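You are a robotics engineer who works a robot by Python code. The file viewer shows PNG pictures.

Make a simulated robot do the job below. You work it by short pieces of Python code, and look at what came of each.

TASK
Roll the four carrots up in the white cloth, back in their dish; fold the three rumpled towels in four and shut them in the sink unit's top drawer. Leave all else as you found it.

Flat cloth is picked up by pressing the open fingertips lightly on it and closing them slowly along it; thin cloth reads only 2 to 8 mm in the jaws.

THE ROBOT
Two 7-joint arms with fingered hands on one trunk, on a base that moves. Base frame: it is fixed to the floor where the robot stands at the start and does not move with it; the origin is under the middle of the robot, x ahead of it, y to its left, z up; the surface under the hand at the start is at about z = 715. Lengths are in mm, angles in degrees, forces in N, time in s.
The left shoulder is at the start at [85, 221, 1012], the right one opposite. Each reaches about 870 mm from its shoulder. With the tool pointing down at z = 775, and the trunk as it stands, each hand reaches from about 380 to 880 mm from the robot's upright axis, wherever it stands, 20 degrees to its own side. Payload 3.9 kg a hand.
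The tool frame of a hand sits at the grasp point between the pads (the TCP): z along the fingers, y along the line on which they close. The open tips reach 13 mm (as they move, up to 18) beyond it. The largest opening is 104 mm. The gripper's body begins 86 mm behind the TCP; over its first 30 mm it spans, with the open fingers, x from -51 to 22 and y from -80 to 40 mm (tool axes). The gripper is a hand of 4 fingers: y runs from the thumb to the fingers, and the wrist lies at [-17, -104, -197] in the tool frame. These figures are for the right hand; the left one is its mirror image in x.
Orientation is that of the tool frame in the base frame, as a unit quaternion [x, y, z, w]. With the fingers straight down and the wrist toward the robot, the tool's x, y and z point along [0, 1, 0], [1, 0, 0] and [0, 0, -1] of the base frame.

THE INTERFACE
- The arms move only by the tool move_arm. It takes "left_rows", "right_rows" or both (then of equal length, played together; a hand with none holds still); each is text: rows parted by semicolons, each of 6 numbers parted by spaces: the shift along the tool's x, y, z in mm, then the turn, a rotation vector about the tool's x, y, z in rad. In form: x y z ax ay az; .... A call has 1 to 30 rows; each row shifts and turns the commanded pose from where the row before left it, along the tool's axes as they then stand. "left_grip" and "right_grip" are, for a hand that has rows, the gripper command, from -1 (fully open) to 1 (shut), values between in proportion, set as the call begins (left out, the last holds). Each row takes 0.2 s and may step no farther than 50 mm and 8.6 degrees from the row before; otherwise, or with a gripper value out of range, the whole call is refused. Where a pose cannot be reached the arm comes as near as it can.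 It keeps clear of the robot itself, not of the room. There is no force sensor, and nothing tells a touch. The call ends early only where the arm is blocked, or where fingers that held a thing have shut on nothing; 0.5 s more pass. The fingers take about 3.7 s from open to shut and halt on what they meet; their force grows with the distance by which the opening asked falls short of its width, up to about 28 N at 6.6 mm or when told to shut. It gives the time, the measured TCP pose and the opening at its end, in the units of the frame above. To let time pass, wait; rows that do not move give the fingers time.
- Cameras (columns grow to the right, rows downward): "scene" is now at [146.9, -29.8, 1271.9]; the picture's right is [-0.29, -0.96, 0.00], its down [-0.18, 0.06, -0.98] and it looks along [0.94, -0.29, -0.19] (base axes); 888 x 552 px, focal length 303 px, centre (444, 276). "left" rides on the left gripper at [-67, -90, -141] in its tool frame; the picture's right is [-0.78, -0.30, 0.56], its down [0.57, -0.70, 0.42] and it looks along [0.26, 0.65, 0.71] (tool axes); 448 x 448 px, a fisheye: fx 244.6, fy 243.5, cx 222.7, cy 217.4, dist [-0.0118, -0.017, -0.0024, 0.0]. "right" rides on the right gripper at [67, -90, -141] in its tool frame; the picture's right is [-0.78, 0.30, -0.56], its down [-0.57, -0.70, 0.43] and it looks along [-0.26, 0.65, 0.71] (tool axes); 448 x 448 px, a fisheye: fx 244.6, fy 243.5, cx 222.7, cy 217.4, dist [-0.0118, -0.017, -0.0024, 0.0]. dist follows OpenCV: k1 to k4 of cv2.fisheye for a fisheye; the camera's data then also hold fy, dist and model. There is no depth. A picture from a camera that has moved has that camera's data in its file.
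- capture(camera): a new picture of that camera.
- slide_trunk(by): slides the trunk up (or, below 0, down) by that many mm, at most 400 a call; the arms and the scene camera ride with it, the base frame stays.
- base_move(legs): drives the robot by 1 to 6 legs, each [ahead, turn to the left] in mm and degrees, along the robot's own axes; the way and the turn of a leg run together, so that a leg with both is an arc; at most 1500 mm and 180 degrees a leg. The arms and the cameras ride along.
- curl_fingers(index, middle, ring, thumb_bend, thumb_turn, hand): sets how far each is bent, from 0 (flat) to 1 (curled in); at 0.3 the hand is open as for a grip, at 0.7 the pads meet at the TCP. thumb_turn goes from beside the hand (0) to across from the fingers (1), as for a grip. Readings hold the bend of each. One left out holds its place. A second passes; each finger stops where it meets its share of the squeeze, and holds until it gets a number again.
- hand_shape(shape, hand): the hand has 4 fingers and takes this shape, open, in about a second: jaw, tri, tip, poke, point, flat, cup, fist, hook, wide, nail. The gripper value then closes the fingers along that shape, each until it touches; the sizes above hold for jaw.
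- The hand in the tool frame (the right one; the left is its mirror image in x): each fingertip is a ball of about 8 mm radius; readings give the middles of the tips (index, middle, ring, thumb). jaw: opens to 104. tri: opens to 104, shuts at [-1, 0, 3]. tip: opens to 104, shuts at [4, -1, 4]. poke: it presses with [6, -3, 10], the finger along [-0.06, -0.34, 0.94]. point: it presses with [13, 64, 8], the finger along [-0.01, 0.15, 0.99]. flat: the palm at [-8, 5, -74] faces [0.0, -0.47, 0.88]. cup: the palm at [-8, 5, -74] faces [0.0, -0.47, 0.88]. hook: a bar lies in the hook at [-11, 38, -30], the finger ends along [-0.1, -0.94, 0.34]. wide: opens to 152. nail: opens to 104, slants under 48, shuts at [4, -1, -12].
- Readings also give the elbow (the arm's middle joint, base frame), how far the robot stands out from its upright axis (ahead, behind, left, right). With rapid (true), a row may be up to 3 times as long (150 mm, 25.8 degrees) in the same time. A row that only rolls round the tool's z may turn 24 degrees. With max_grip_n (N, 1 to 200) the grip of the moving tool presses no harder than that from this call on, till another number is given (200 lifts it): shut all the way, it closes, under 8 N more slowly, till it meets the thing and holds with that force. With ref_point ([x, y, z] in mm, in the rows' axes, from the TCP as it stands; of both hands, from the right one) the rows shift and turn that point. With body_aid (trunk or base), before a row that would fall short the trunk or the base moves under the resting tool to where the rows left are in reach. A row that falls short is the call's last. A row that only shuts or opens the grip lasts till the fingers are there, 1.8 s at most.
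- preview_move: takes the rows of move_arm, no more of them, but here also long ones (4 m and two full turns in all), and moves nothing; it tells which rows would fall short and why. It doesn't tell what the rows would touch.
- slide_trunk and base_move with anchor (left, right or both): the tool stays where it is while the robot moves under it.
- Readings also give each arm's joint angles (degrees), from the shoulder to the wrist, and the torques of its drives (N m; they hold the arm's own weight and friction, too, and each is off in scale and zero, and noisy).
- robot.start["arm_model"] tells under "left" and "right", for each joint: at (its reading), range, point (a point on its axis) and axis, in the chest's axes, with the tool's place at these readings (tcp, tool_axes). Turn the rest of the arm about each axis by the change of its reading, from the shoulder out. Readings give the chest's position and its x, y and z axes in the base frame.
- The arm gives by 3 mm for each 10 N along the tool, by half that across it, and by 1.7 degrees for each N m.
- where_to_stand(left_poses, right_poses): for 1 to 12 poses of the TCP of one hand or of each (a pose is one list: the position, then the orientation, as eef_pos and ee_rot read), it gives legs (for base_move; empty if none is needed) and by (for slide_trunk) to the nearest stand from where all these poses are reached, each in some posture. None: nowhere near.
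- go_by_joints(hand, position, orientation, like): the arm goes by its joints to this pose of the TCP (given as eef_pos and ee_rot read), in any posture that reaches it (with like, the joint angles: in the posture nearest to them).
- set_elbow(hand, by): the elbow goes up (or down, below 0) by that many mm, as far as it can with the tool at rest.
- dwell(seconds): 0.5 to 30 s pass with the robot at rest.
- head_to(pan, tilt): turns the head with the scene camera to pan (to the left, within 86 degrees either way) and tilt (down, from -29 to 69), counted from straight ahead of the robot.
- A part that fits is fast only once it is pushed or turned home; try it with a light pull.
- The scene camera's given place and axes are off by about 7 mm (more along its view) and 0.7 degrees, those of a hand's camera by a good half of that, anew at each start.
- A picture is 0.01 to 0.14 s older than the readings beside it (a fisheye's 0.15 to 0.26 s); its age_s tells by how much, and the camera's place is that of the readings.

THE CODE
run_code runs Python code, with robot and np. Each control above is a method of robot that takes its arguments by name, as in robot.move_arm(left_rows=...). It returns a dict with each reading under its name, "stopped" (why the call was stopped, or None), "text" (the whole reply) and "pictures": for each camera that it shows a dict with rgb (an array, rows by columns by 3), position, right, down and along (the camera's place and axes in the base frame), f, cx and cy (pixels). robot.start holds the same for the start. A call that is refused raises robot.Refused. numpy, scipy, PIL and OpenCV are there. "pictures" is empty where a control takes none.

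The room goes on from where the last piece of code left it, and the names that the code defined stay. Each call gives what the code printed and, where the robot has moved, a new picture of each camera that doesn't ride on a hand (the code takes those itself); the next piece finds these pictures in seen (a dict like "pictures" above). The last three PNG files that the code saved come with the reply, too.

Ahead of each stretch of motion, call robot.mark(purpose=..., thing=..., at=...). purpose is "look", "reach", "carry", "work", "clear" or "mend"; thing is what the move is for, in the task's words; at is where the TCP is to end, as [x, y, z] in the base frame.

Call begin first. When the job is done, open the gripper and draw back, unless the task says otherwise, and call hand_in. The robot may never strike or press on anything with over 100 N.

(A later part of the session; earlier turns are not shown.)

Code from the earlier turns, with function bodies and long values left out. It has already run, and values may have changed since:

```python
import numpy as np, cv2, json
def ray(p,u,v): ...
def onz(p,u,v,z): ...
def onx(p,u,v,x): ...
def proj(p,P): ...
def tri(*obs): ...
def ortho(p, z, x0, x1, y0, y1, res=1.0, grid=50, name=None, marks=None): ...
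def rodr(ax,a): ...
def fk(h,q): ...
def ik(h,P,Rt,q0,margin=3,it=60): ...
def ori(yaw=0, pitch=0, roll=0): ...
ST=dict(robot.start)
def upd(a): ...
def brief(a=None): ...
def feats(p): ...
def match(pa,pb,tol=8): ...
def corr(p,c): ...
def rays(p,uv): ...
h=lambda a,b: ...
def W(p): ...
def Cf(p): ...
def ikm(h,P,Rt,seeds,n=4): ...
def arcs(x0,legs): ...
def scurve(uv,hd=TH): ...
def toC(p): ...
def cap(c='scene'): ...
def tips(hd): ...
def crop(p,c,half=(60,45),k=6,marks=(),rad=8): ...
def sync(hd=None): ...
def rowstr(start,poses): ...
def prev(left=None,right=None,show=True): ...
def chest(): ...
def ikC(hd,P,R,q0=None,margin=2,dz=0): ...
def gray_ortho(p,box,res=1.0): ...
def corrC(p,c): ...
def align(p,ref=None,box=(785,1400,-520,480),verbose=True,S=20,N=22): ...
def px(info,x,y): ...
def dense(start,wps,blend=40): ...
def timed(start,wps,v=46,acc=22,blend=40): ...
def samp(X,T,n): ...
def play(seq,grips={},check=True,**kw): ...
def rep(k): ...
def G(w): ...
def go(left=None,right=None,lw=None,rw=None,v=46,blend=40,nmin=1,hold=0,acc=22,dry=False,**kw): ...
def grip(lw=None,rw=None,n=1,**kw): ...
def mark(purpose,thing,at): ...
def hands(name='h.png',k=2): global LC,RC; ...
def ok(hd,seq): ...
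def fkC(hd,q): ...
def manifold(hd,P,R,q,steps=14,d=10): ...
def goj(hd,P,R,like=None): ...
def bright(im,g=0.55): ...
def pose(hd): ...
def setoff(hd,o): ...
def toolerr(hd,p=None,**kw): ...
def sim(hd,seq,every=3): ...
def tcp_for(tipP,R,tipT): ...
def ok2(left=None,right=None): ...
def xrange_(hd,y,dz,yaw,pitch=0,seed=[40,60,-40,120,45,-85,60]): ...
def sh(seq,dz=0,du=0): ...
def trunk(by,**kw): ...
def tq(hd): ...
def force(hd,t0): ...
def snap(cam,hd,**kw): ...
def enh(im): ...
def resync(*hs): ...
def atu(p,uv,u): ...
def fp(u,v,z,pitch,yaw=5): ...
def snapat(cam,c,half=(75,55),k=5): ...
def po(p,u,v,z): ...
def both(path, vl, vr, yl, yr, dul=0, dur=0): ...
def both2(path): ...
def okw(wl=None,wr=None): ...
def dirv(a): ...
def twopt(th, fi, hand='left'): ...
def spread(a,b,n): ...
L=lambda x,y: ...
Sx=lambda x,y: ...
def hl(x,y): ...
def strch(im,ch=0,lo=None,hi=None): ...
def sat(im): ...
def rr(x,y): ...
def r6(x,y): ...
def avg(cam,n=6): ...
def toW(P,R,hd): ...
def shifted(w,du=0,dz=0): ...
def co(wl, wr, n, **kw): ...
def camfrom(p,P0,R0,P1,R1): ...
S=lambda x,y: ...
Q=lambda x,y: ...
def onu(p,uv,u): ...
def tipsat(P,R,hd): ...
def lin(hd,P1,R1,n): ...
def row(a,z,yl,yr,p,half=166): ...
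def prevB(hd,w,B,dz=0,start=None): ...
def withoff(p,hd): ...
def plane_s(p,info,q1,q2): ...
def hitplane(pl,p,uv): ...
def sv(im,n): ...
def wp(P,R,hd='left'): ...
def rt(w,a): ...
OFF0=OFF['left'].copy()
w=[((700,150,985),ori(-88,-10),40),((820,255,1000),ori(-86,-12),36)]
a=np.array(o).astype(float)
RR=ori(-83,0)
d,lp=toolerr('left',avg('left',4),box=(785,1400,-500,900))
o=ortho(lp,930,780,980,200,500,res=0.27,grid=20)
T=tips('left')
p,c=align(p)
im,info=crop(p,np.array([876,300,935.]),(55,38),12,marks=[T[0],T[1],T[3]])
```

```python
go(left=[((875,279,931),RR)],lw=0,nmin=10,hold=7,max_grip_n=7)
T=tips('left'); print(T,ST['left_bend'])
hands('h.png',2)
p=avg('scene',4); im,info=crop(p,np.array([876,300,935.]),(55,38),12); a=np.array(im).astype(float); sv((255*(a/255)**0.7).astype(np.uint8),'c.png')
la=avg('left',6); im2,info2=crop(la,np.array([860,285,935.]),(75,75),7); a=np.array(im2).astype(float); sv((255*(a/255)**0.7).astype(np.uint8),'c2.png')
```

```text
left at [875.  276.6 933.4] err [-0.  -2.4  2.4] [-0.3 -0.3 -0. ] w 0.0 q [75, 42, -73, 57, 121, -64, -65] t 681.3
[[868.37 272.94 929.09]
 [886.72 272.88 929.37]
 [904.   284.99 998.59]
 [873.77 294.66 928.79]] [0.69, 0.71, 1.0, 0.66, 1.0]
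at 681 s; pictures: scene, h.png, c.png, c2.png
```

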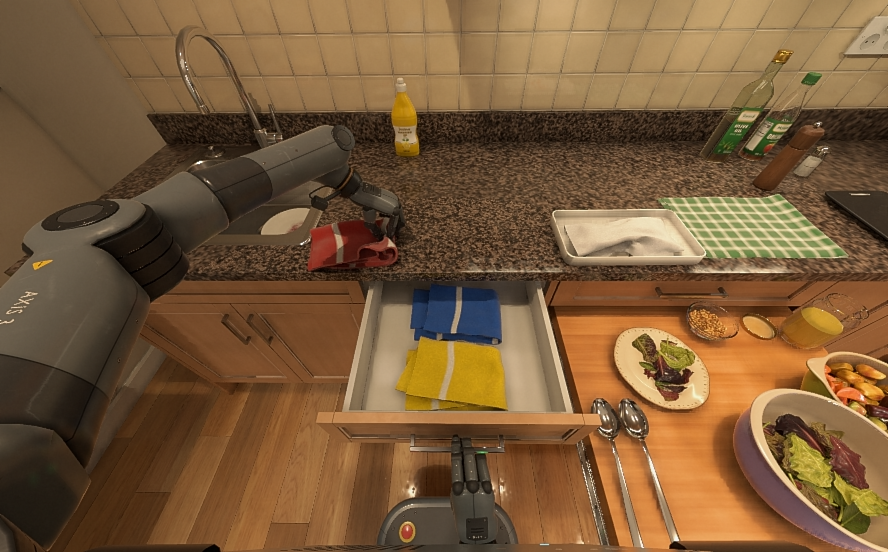

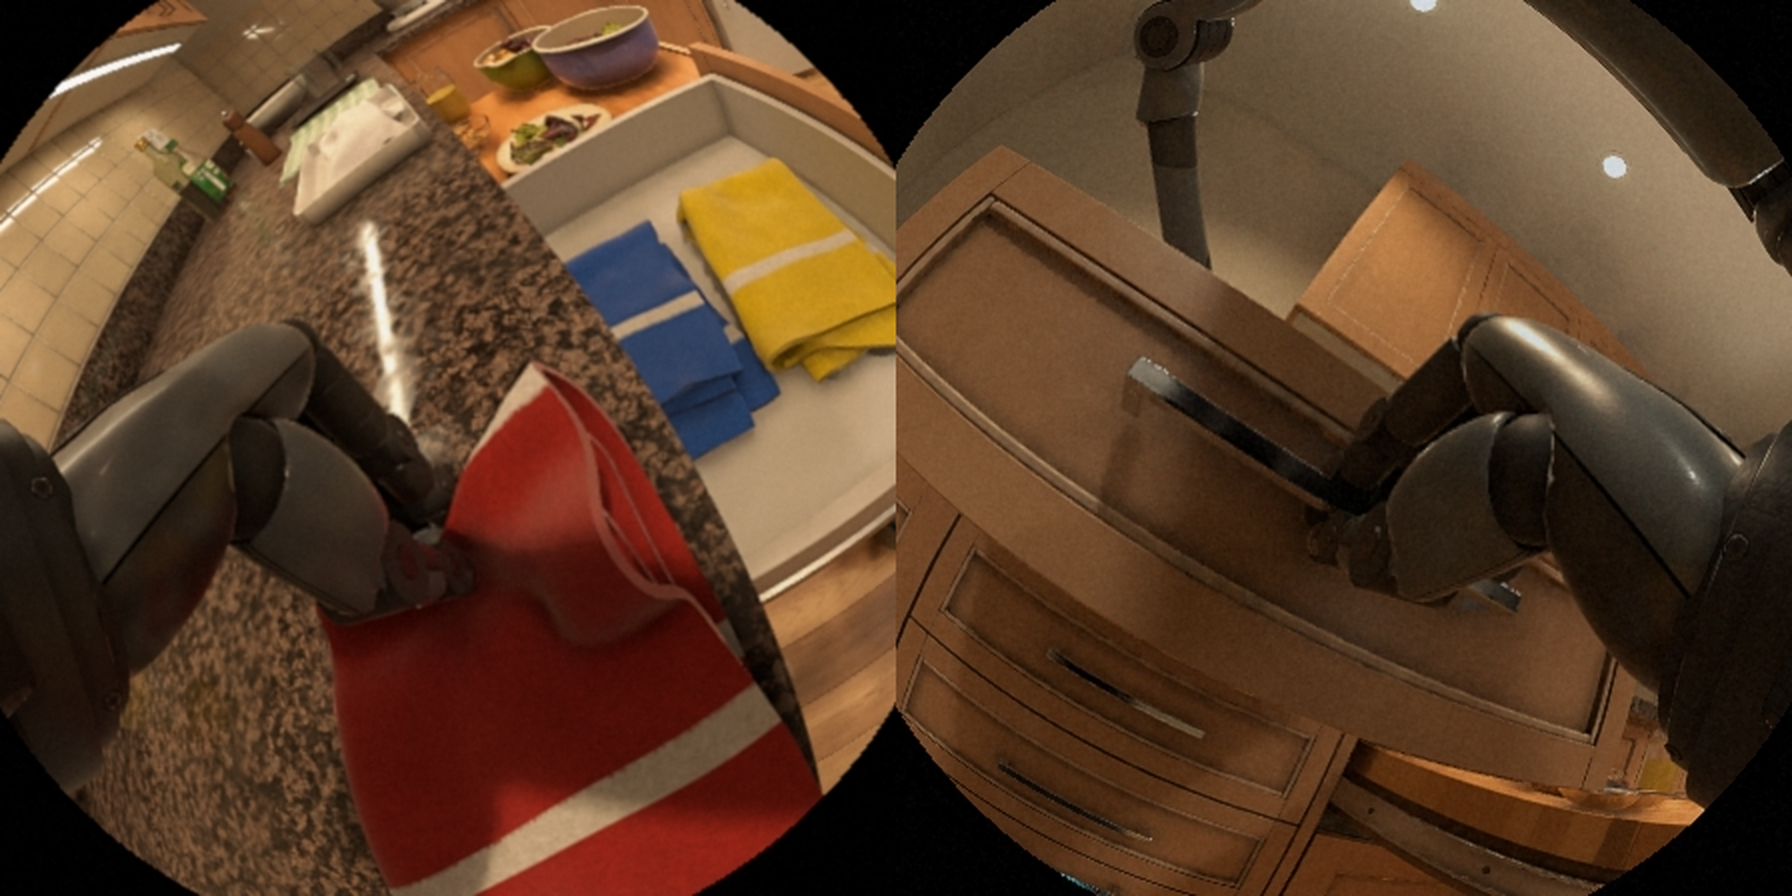

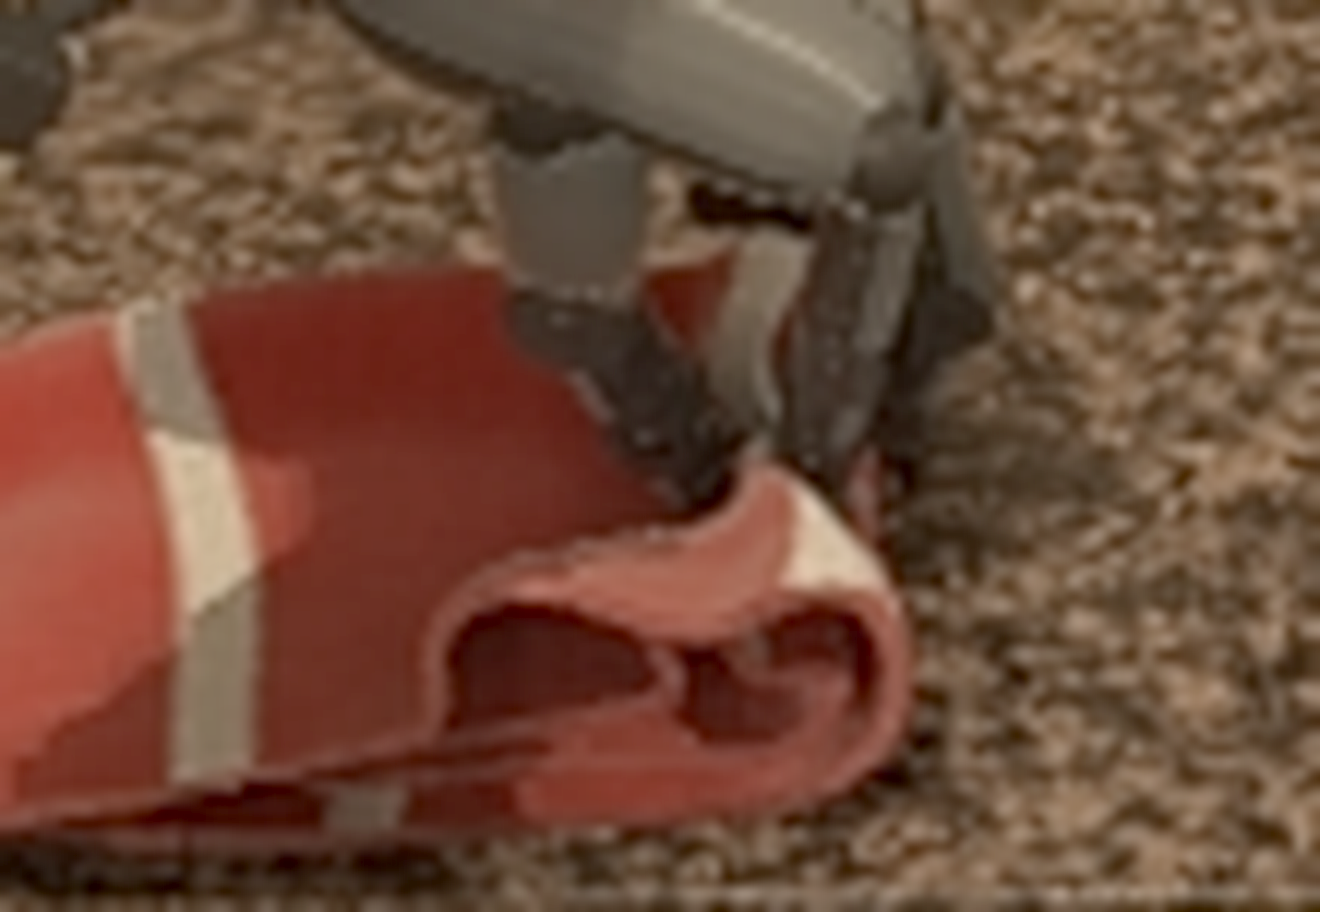

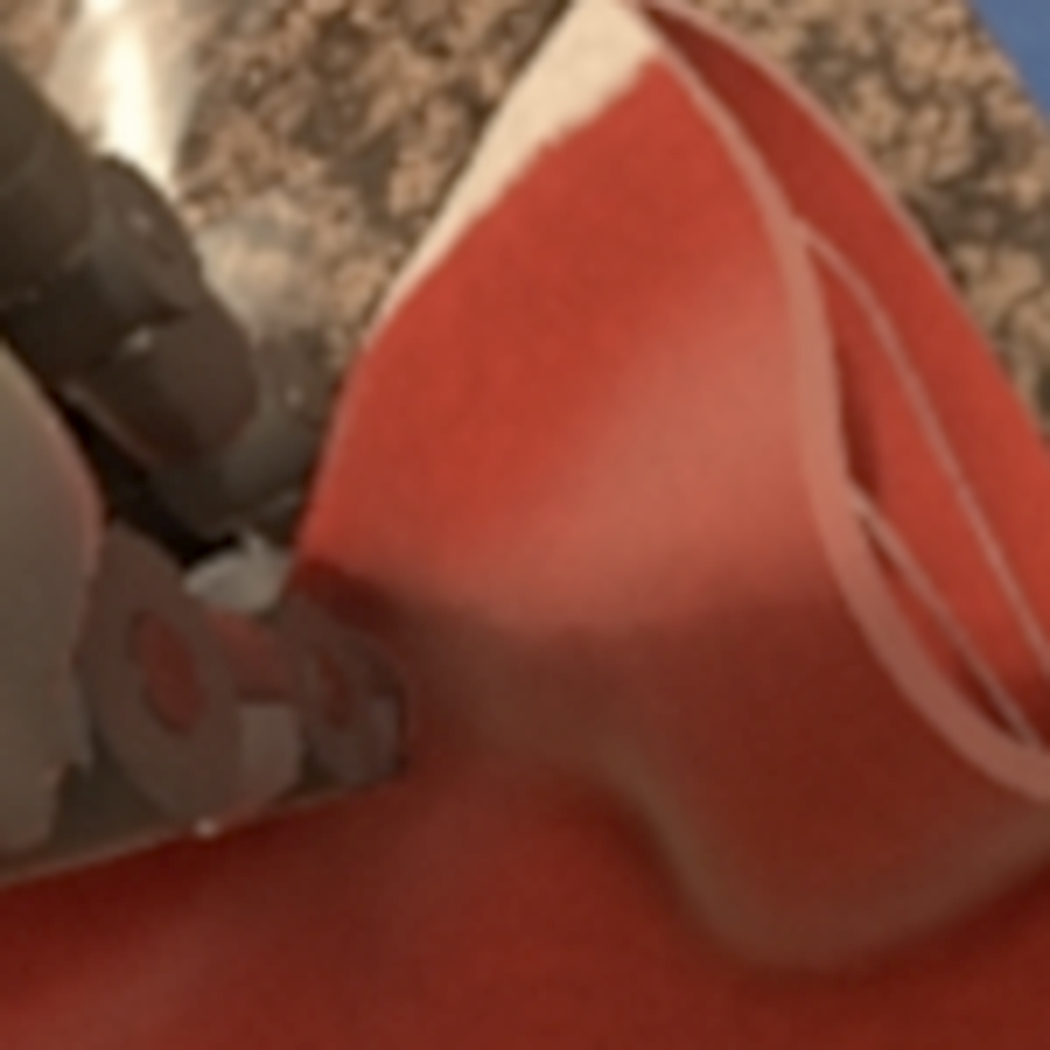

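```python
mark('carry','red towel',(610,80,845))
go(left=[((874,284,950),RR,9),((871,318,1015),ori(-83,-3),20)],lw=0,max_grip_n=200)
T=tips('left'); print(T,ST['left_bend'])
hands('h.png',2)
p=avg('scene',3); im,info=crop(p,np.array([876,340,960.]),(60,48),10); a=np.array(im).astype(float); sv((255*(a/255)**0.7).astype(np.uint8),'c.png')
```

```text
left at [ 870.5  317.8 1015. ] err [-0.5 -0.2  0. ] [-0.1 -0.2  0.2] w 0.0 q [81, 51, -72, 62, 122, -71, -61] t 682.9
[[ 864.05  313.05 1010.18]
 [ 881.66  314.82 1011.21]
 [ 900.03  322.65 1080.32]
 [ 870.21  332.81 1011.95]] [0.7, 0.71, 1.0, 0.66, 1.0]
at 683 s; pictures: scene, h.png, c.png
```

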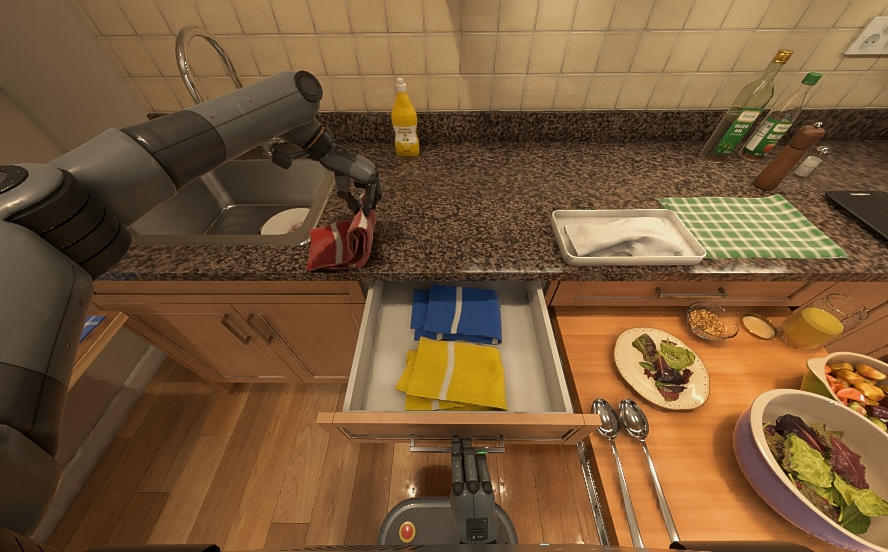

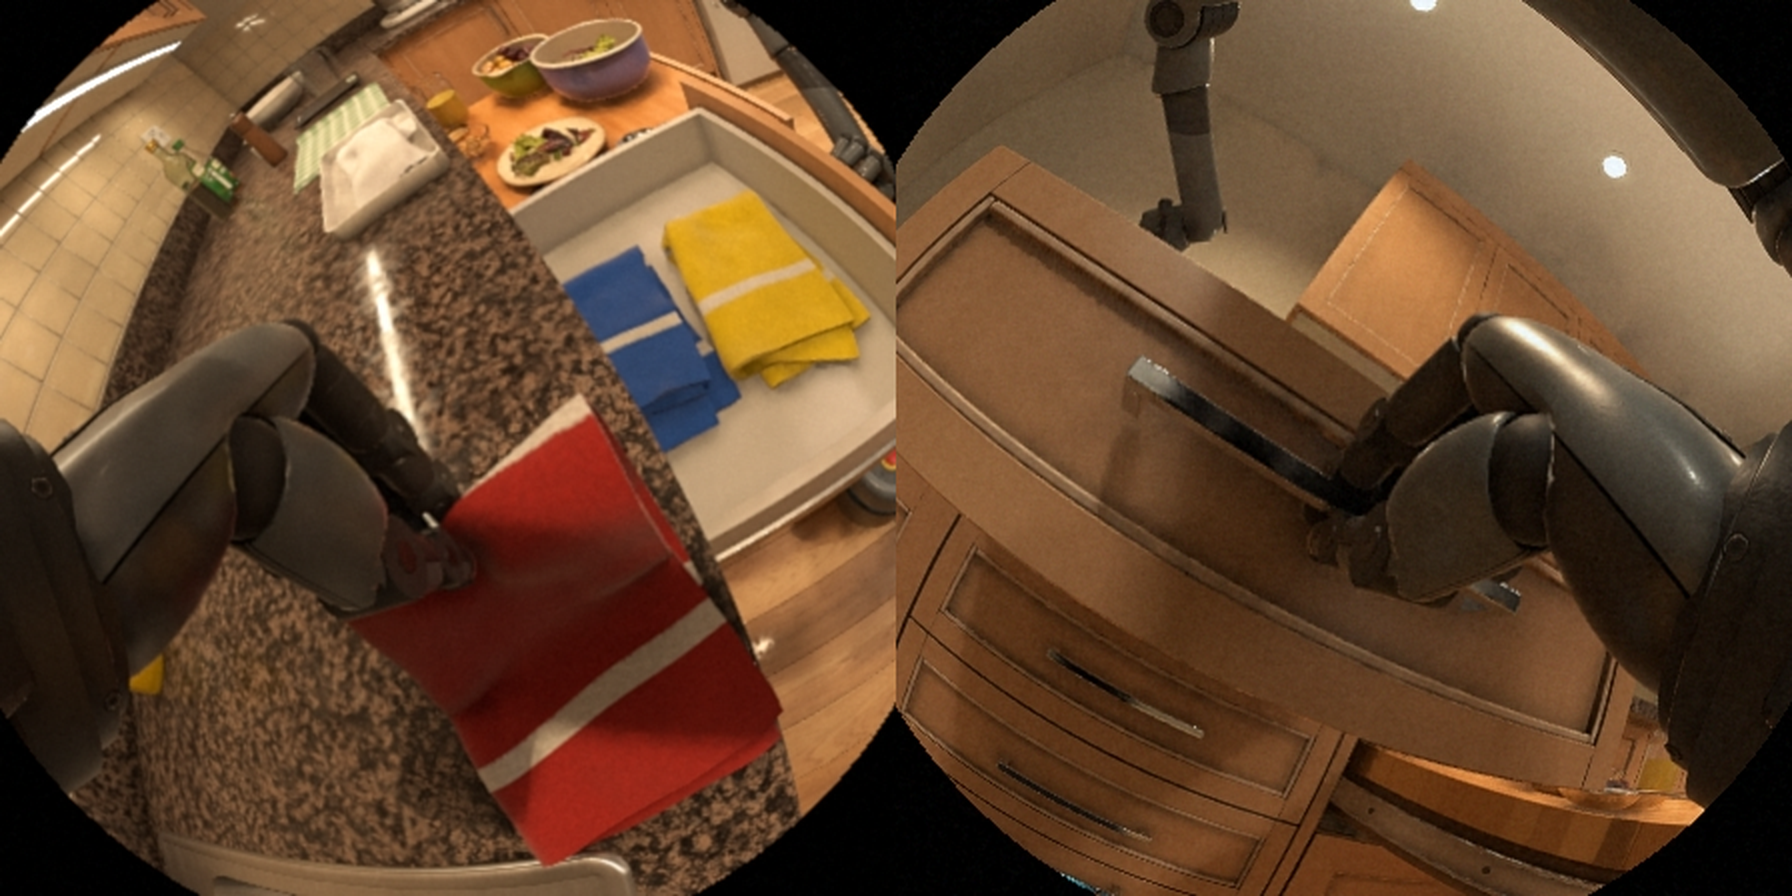

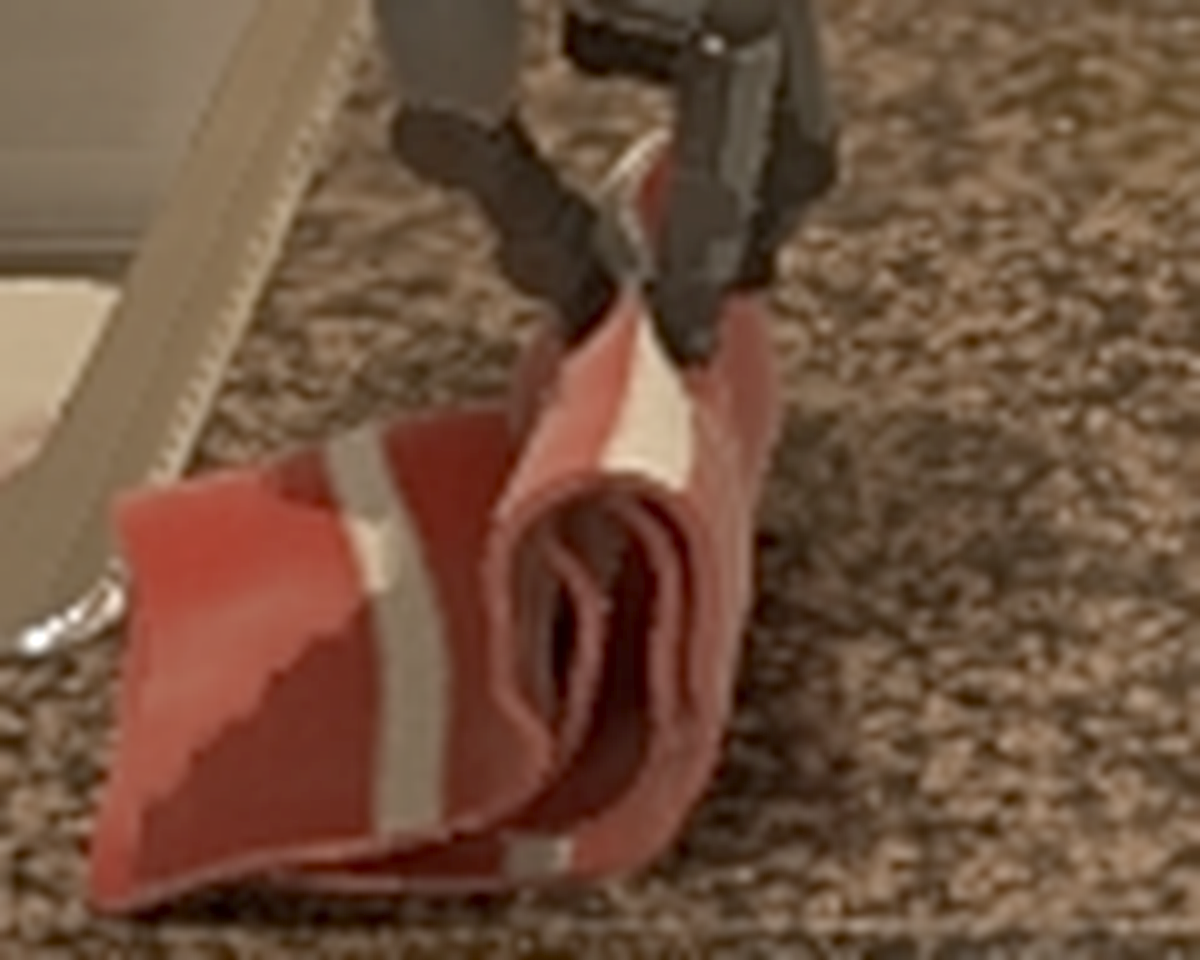

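```python
w=[((868,375,1085),ori(-85,-1),26),((858,410,1145),ori(-87,0),26)]
print(okw(wl=w+[((740,415,1135),ori(-88,0)),((640,405,1080),ori(-88,0))]))
go(left=w,lw=0)
print(ST['left_bend'])
hands('h.png',2)
p=cap('scene'); im,info=crop(p,np.array([850,410,1040.]),(70,75),7); a=np.array(im).astype(float); sv((255*(a/255)**0.7).astype(np.uint8),'c.png')
```

```text
OK
left at [ 856.9  410.2 1145.2] err [-1.1  0.2  0.2] [ 0.2 -0.2  0.2] w 0.0 q [89, 57, -66, 50, 127, -92, -70] t 685.3
[0.69, 0.71, 1.0, 0.66, 1.0]
at 688 s; pictures: scene, h.png, c.png
```

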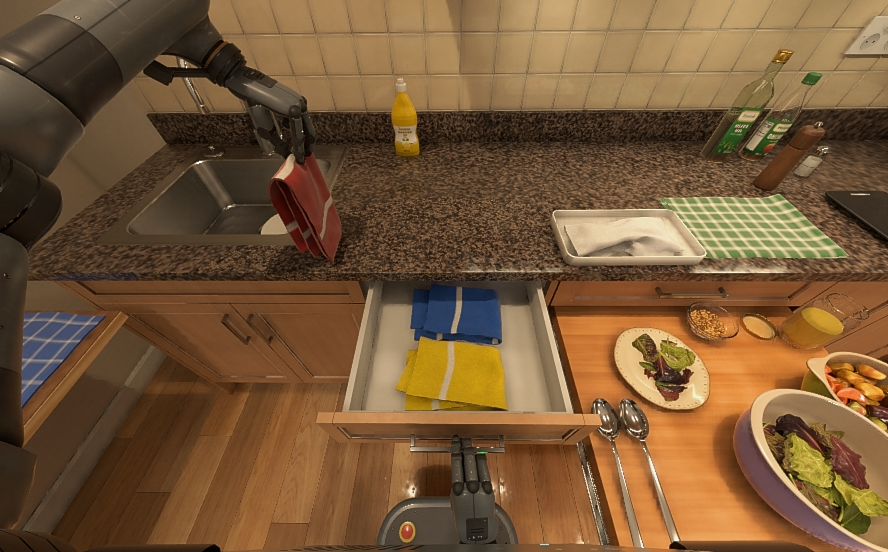

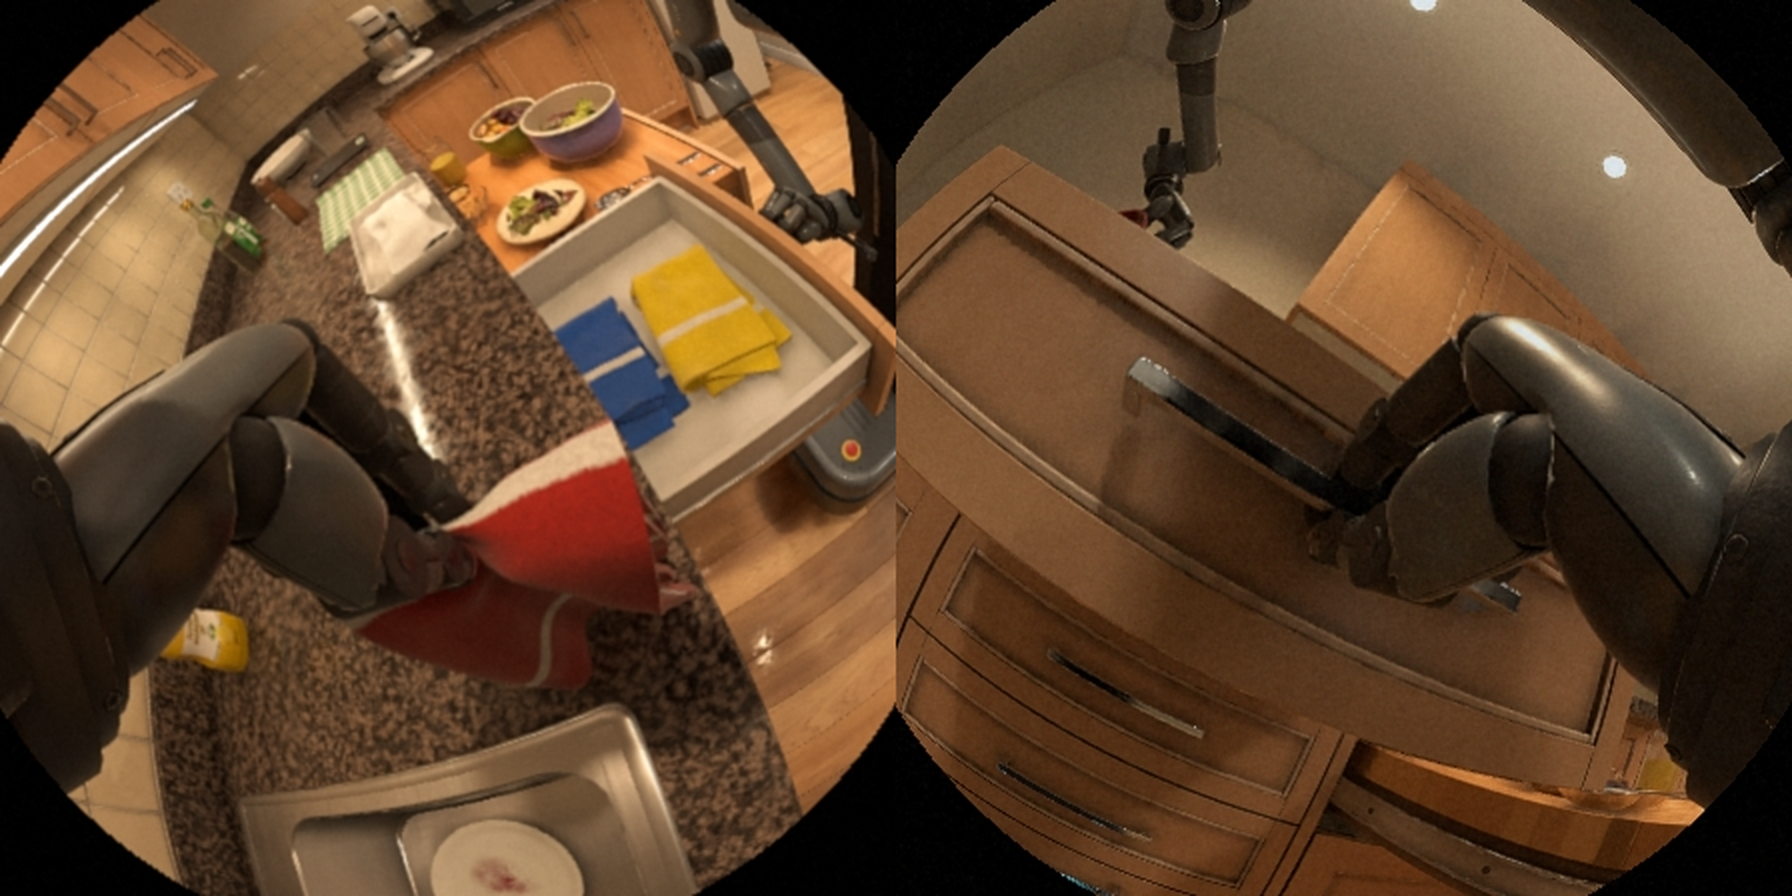

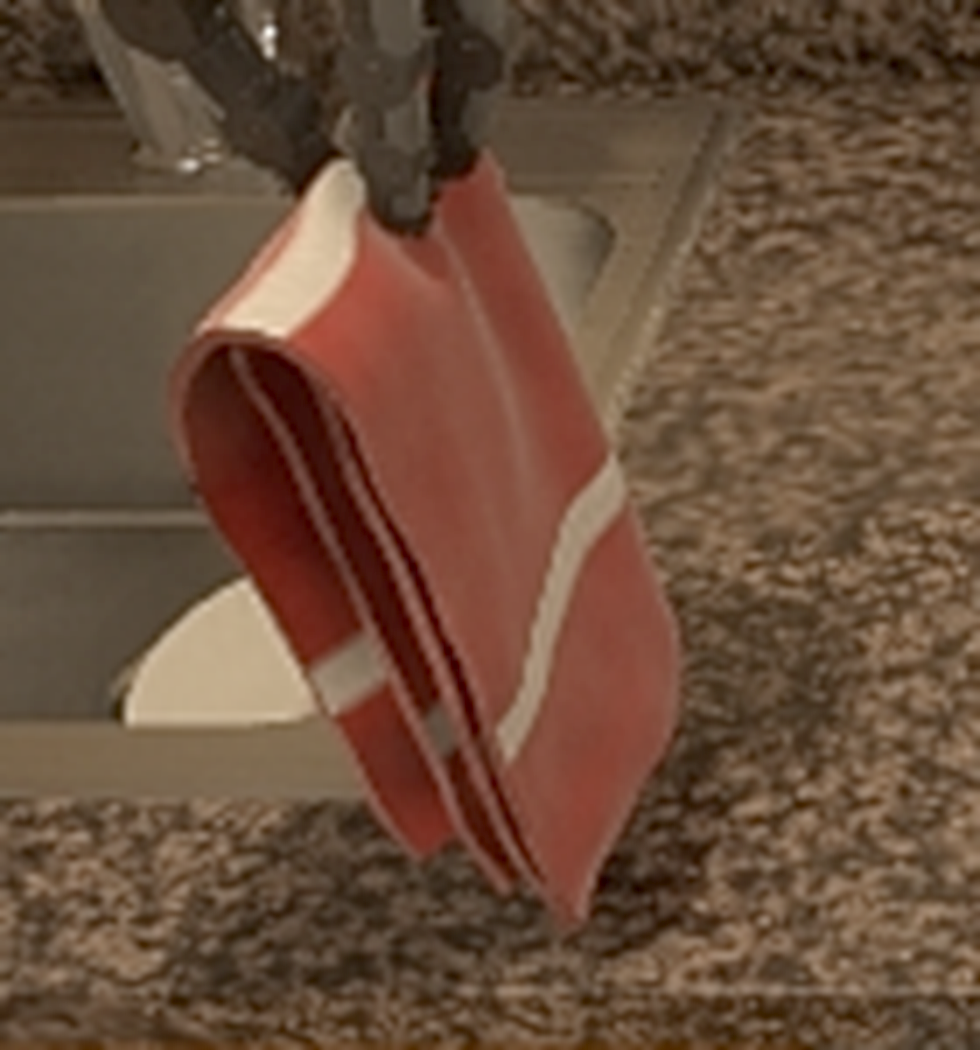

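```python
wA=[((740,412,1140),ori(-88,0),28),((625,402,1085),ori(-88,0),26),((609,400,1000),ori(-89,0),20)]
wB=[((608,335,982),ori(-90,-4),18),((607,235,940),ori(-90,-12),20)]
setoff('left',OFF0)
print(okw(wl=wA+wB+[((606,170,900),ori(-90,-16)),((606,125,873),ori(-90,-19)),((606,90,838),ori(-90,-22))]))
go(left=wA+wB,lw=0,blend=45)
hands('h.png',2)
p=avg('scene',2); im,info=crop(p,np.array([600,280,870.]),(90,75),7); a=np.array(im).astype(float); sv((255*(a/255)**0.8).astype(np.uint8),'c.png')
```

```text
OK
left at [606.3 234.4 939.3] err [-0.7 -0.6 -0.7] [-0.2 -0.2  0.1] w 0.0 q [71, 75, -81, 135, 90, -51, -19] t 694.3
at 695 s; pictures: scene, h.png, c.png
```

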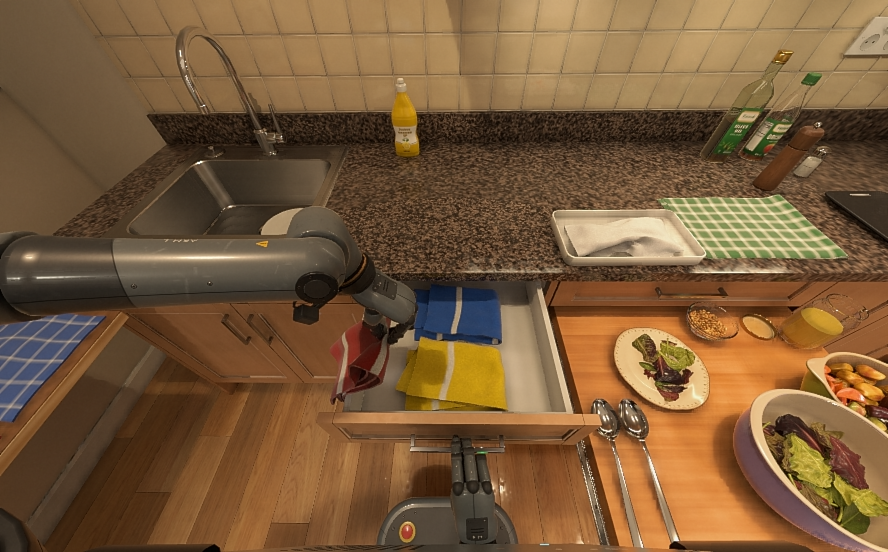

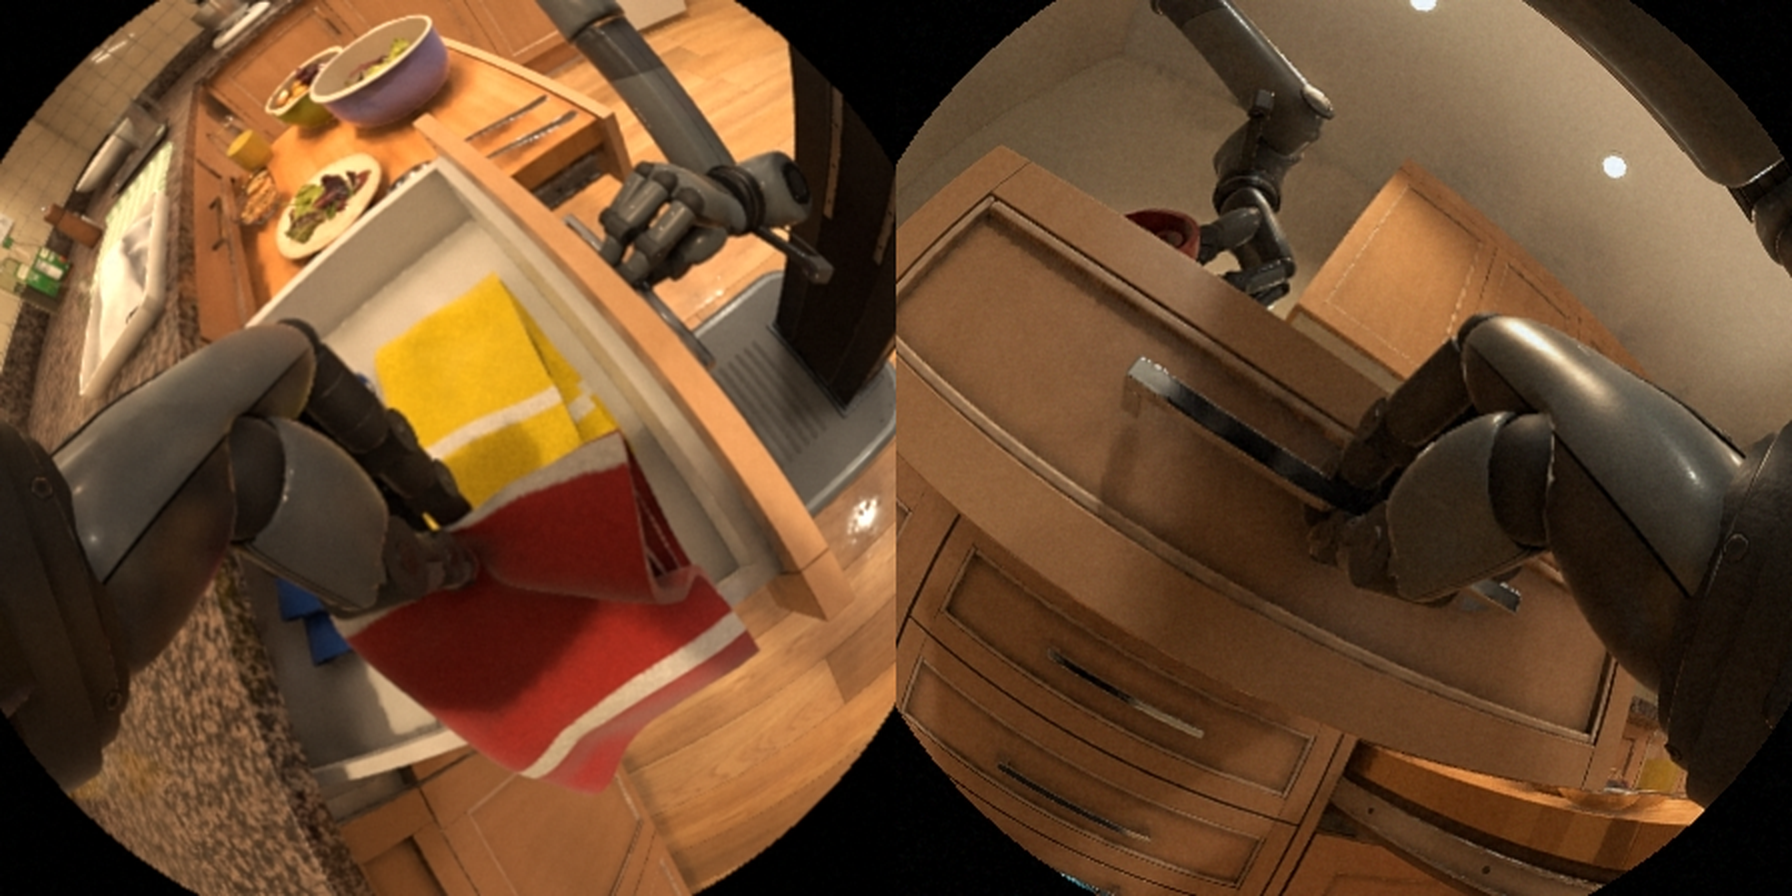

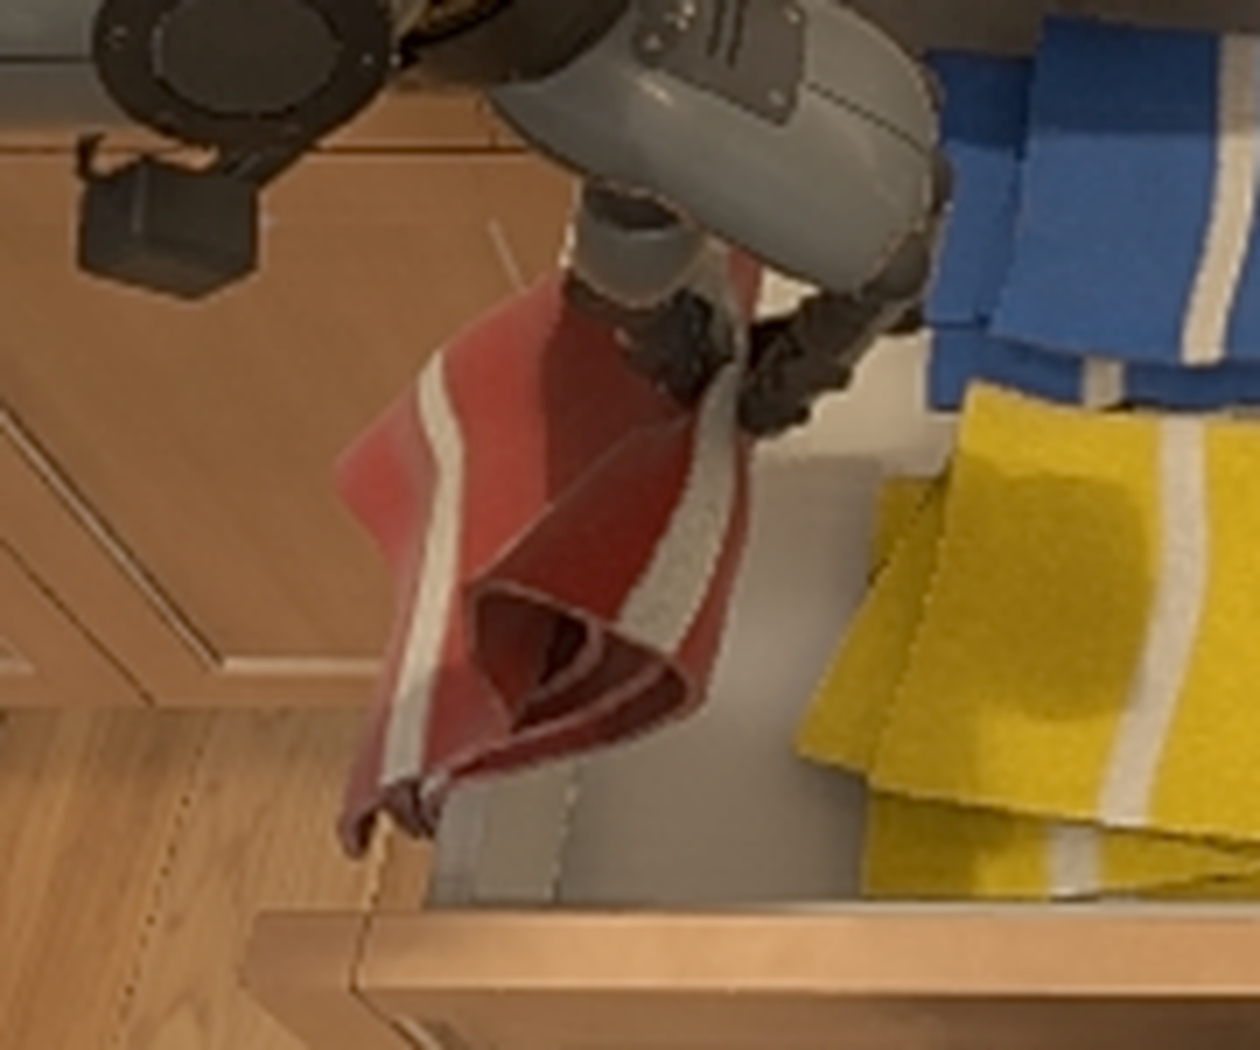

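```python
go(left=[((607,170,902),ori(-90,-16),18),((607,118,876),ori(-90,-19),13)],lw=0,blend=30)
hands('h.png',2)
p=avg('scene',2); im,info=crop(p,np.array([600,190,830.]),(90,70),7); a=np.array(im).astype(float); sv((255*(a/255)**0.8).astype(np.uint8),'c.png')
```

```text
left at [606.6 117.8 875.8] err [-0.4 -0.2 -0.2] [-0.2 -0.   0.2] w 0.0 q [73, 45, -88, 120, 73, -56, 1] t 696.9
at 697 s; pictures: scene, h.png, c.png
```

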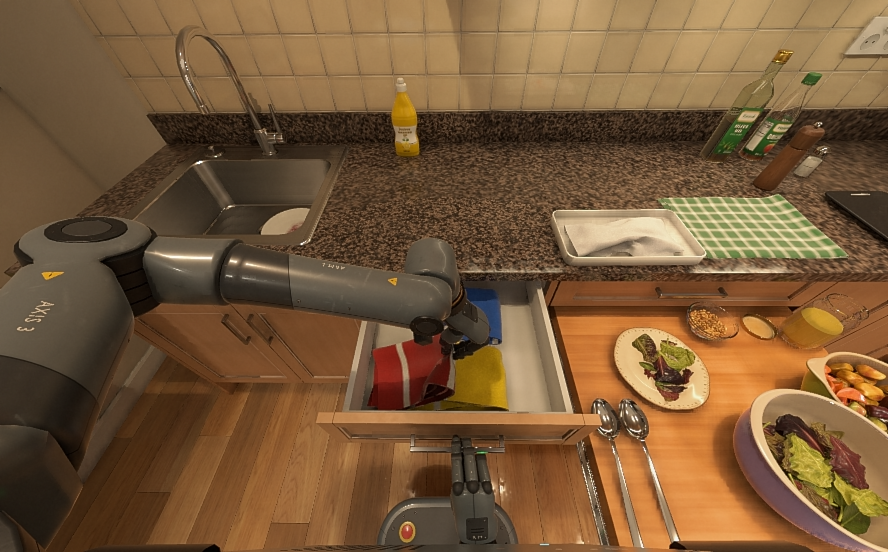

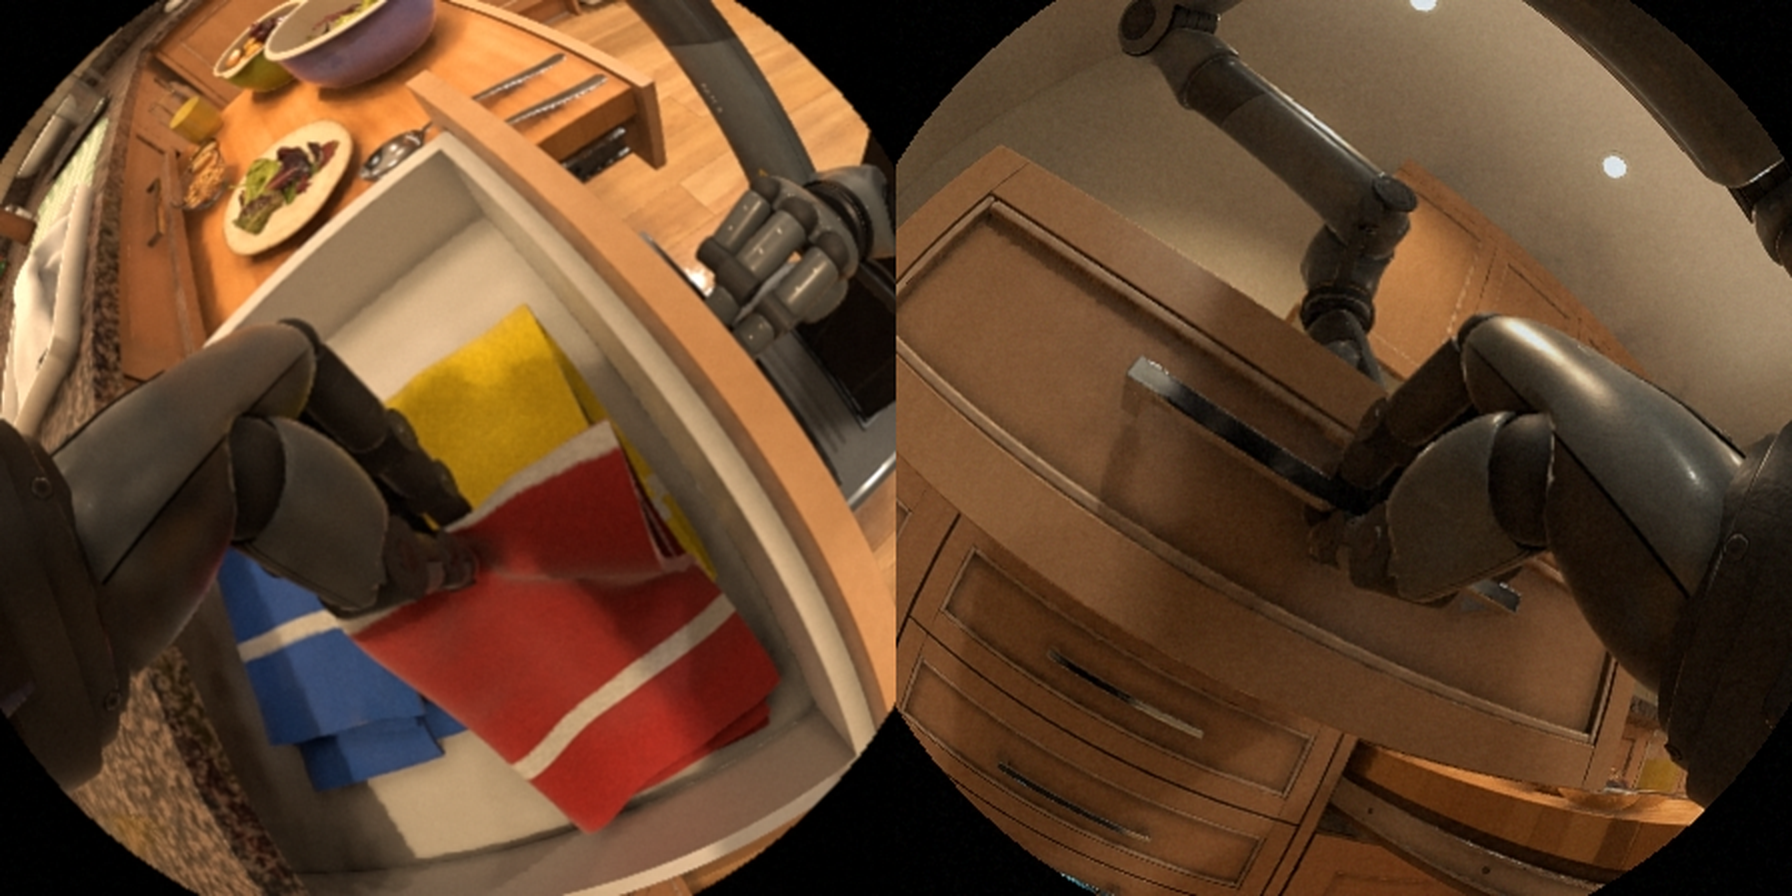

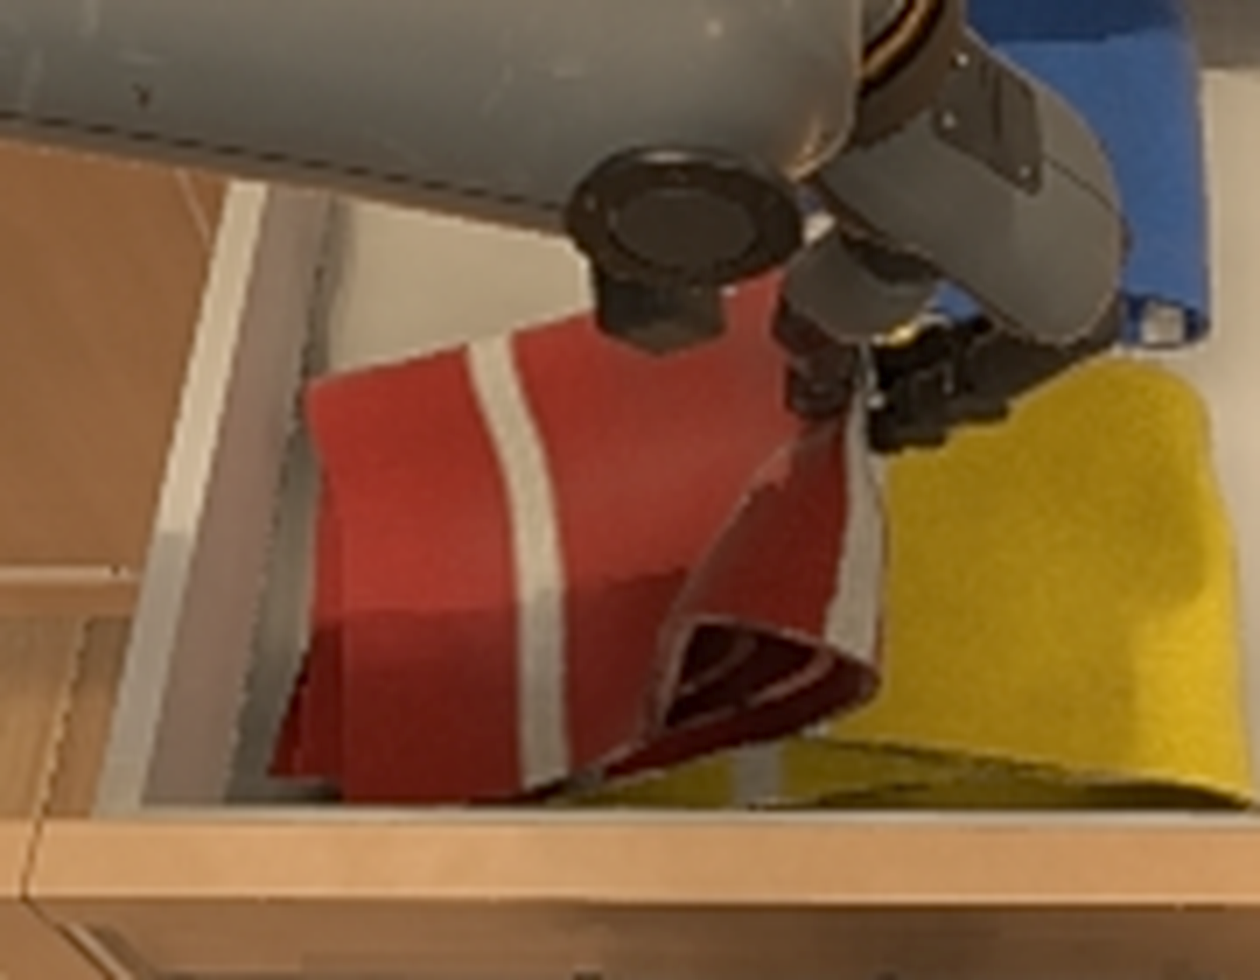

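```python
go(left=[((607,104,852),ori(-90,-20),10),((607,92,836),ori(-90,-21),10)],lw=0,blend=15)
hands('h.png',2)
p=avg('scene',2); im,info=crop(p,np.array([600,170,810.]),(90,65),7); a=np.array(im).astype(float); sv((255*(a/255)**0.8).astype(np.uint8),'c.png')
```

```text
left at [606.4  91.6 835.1] err [-0.6 -0.4 -0.9] [-0.1 -0.1  0.1] w 0.0 q [71, 37, -92, 112, 69, -56, 3] t 698.2
at 699 s; pictures: scene, h.png, c.png
```

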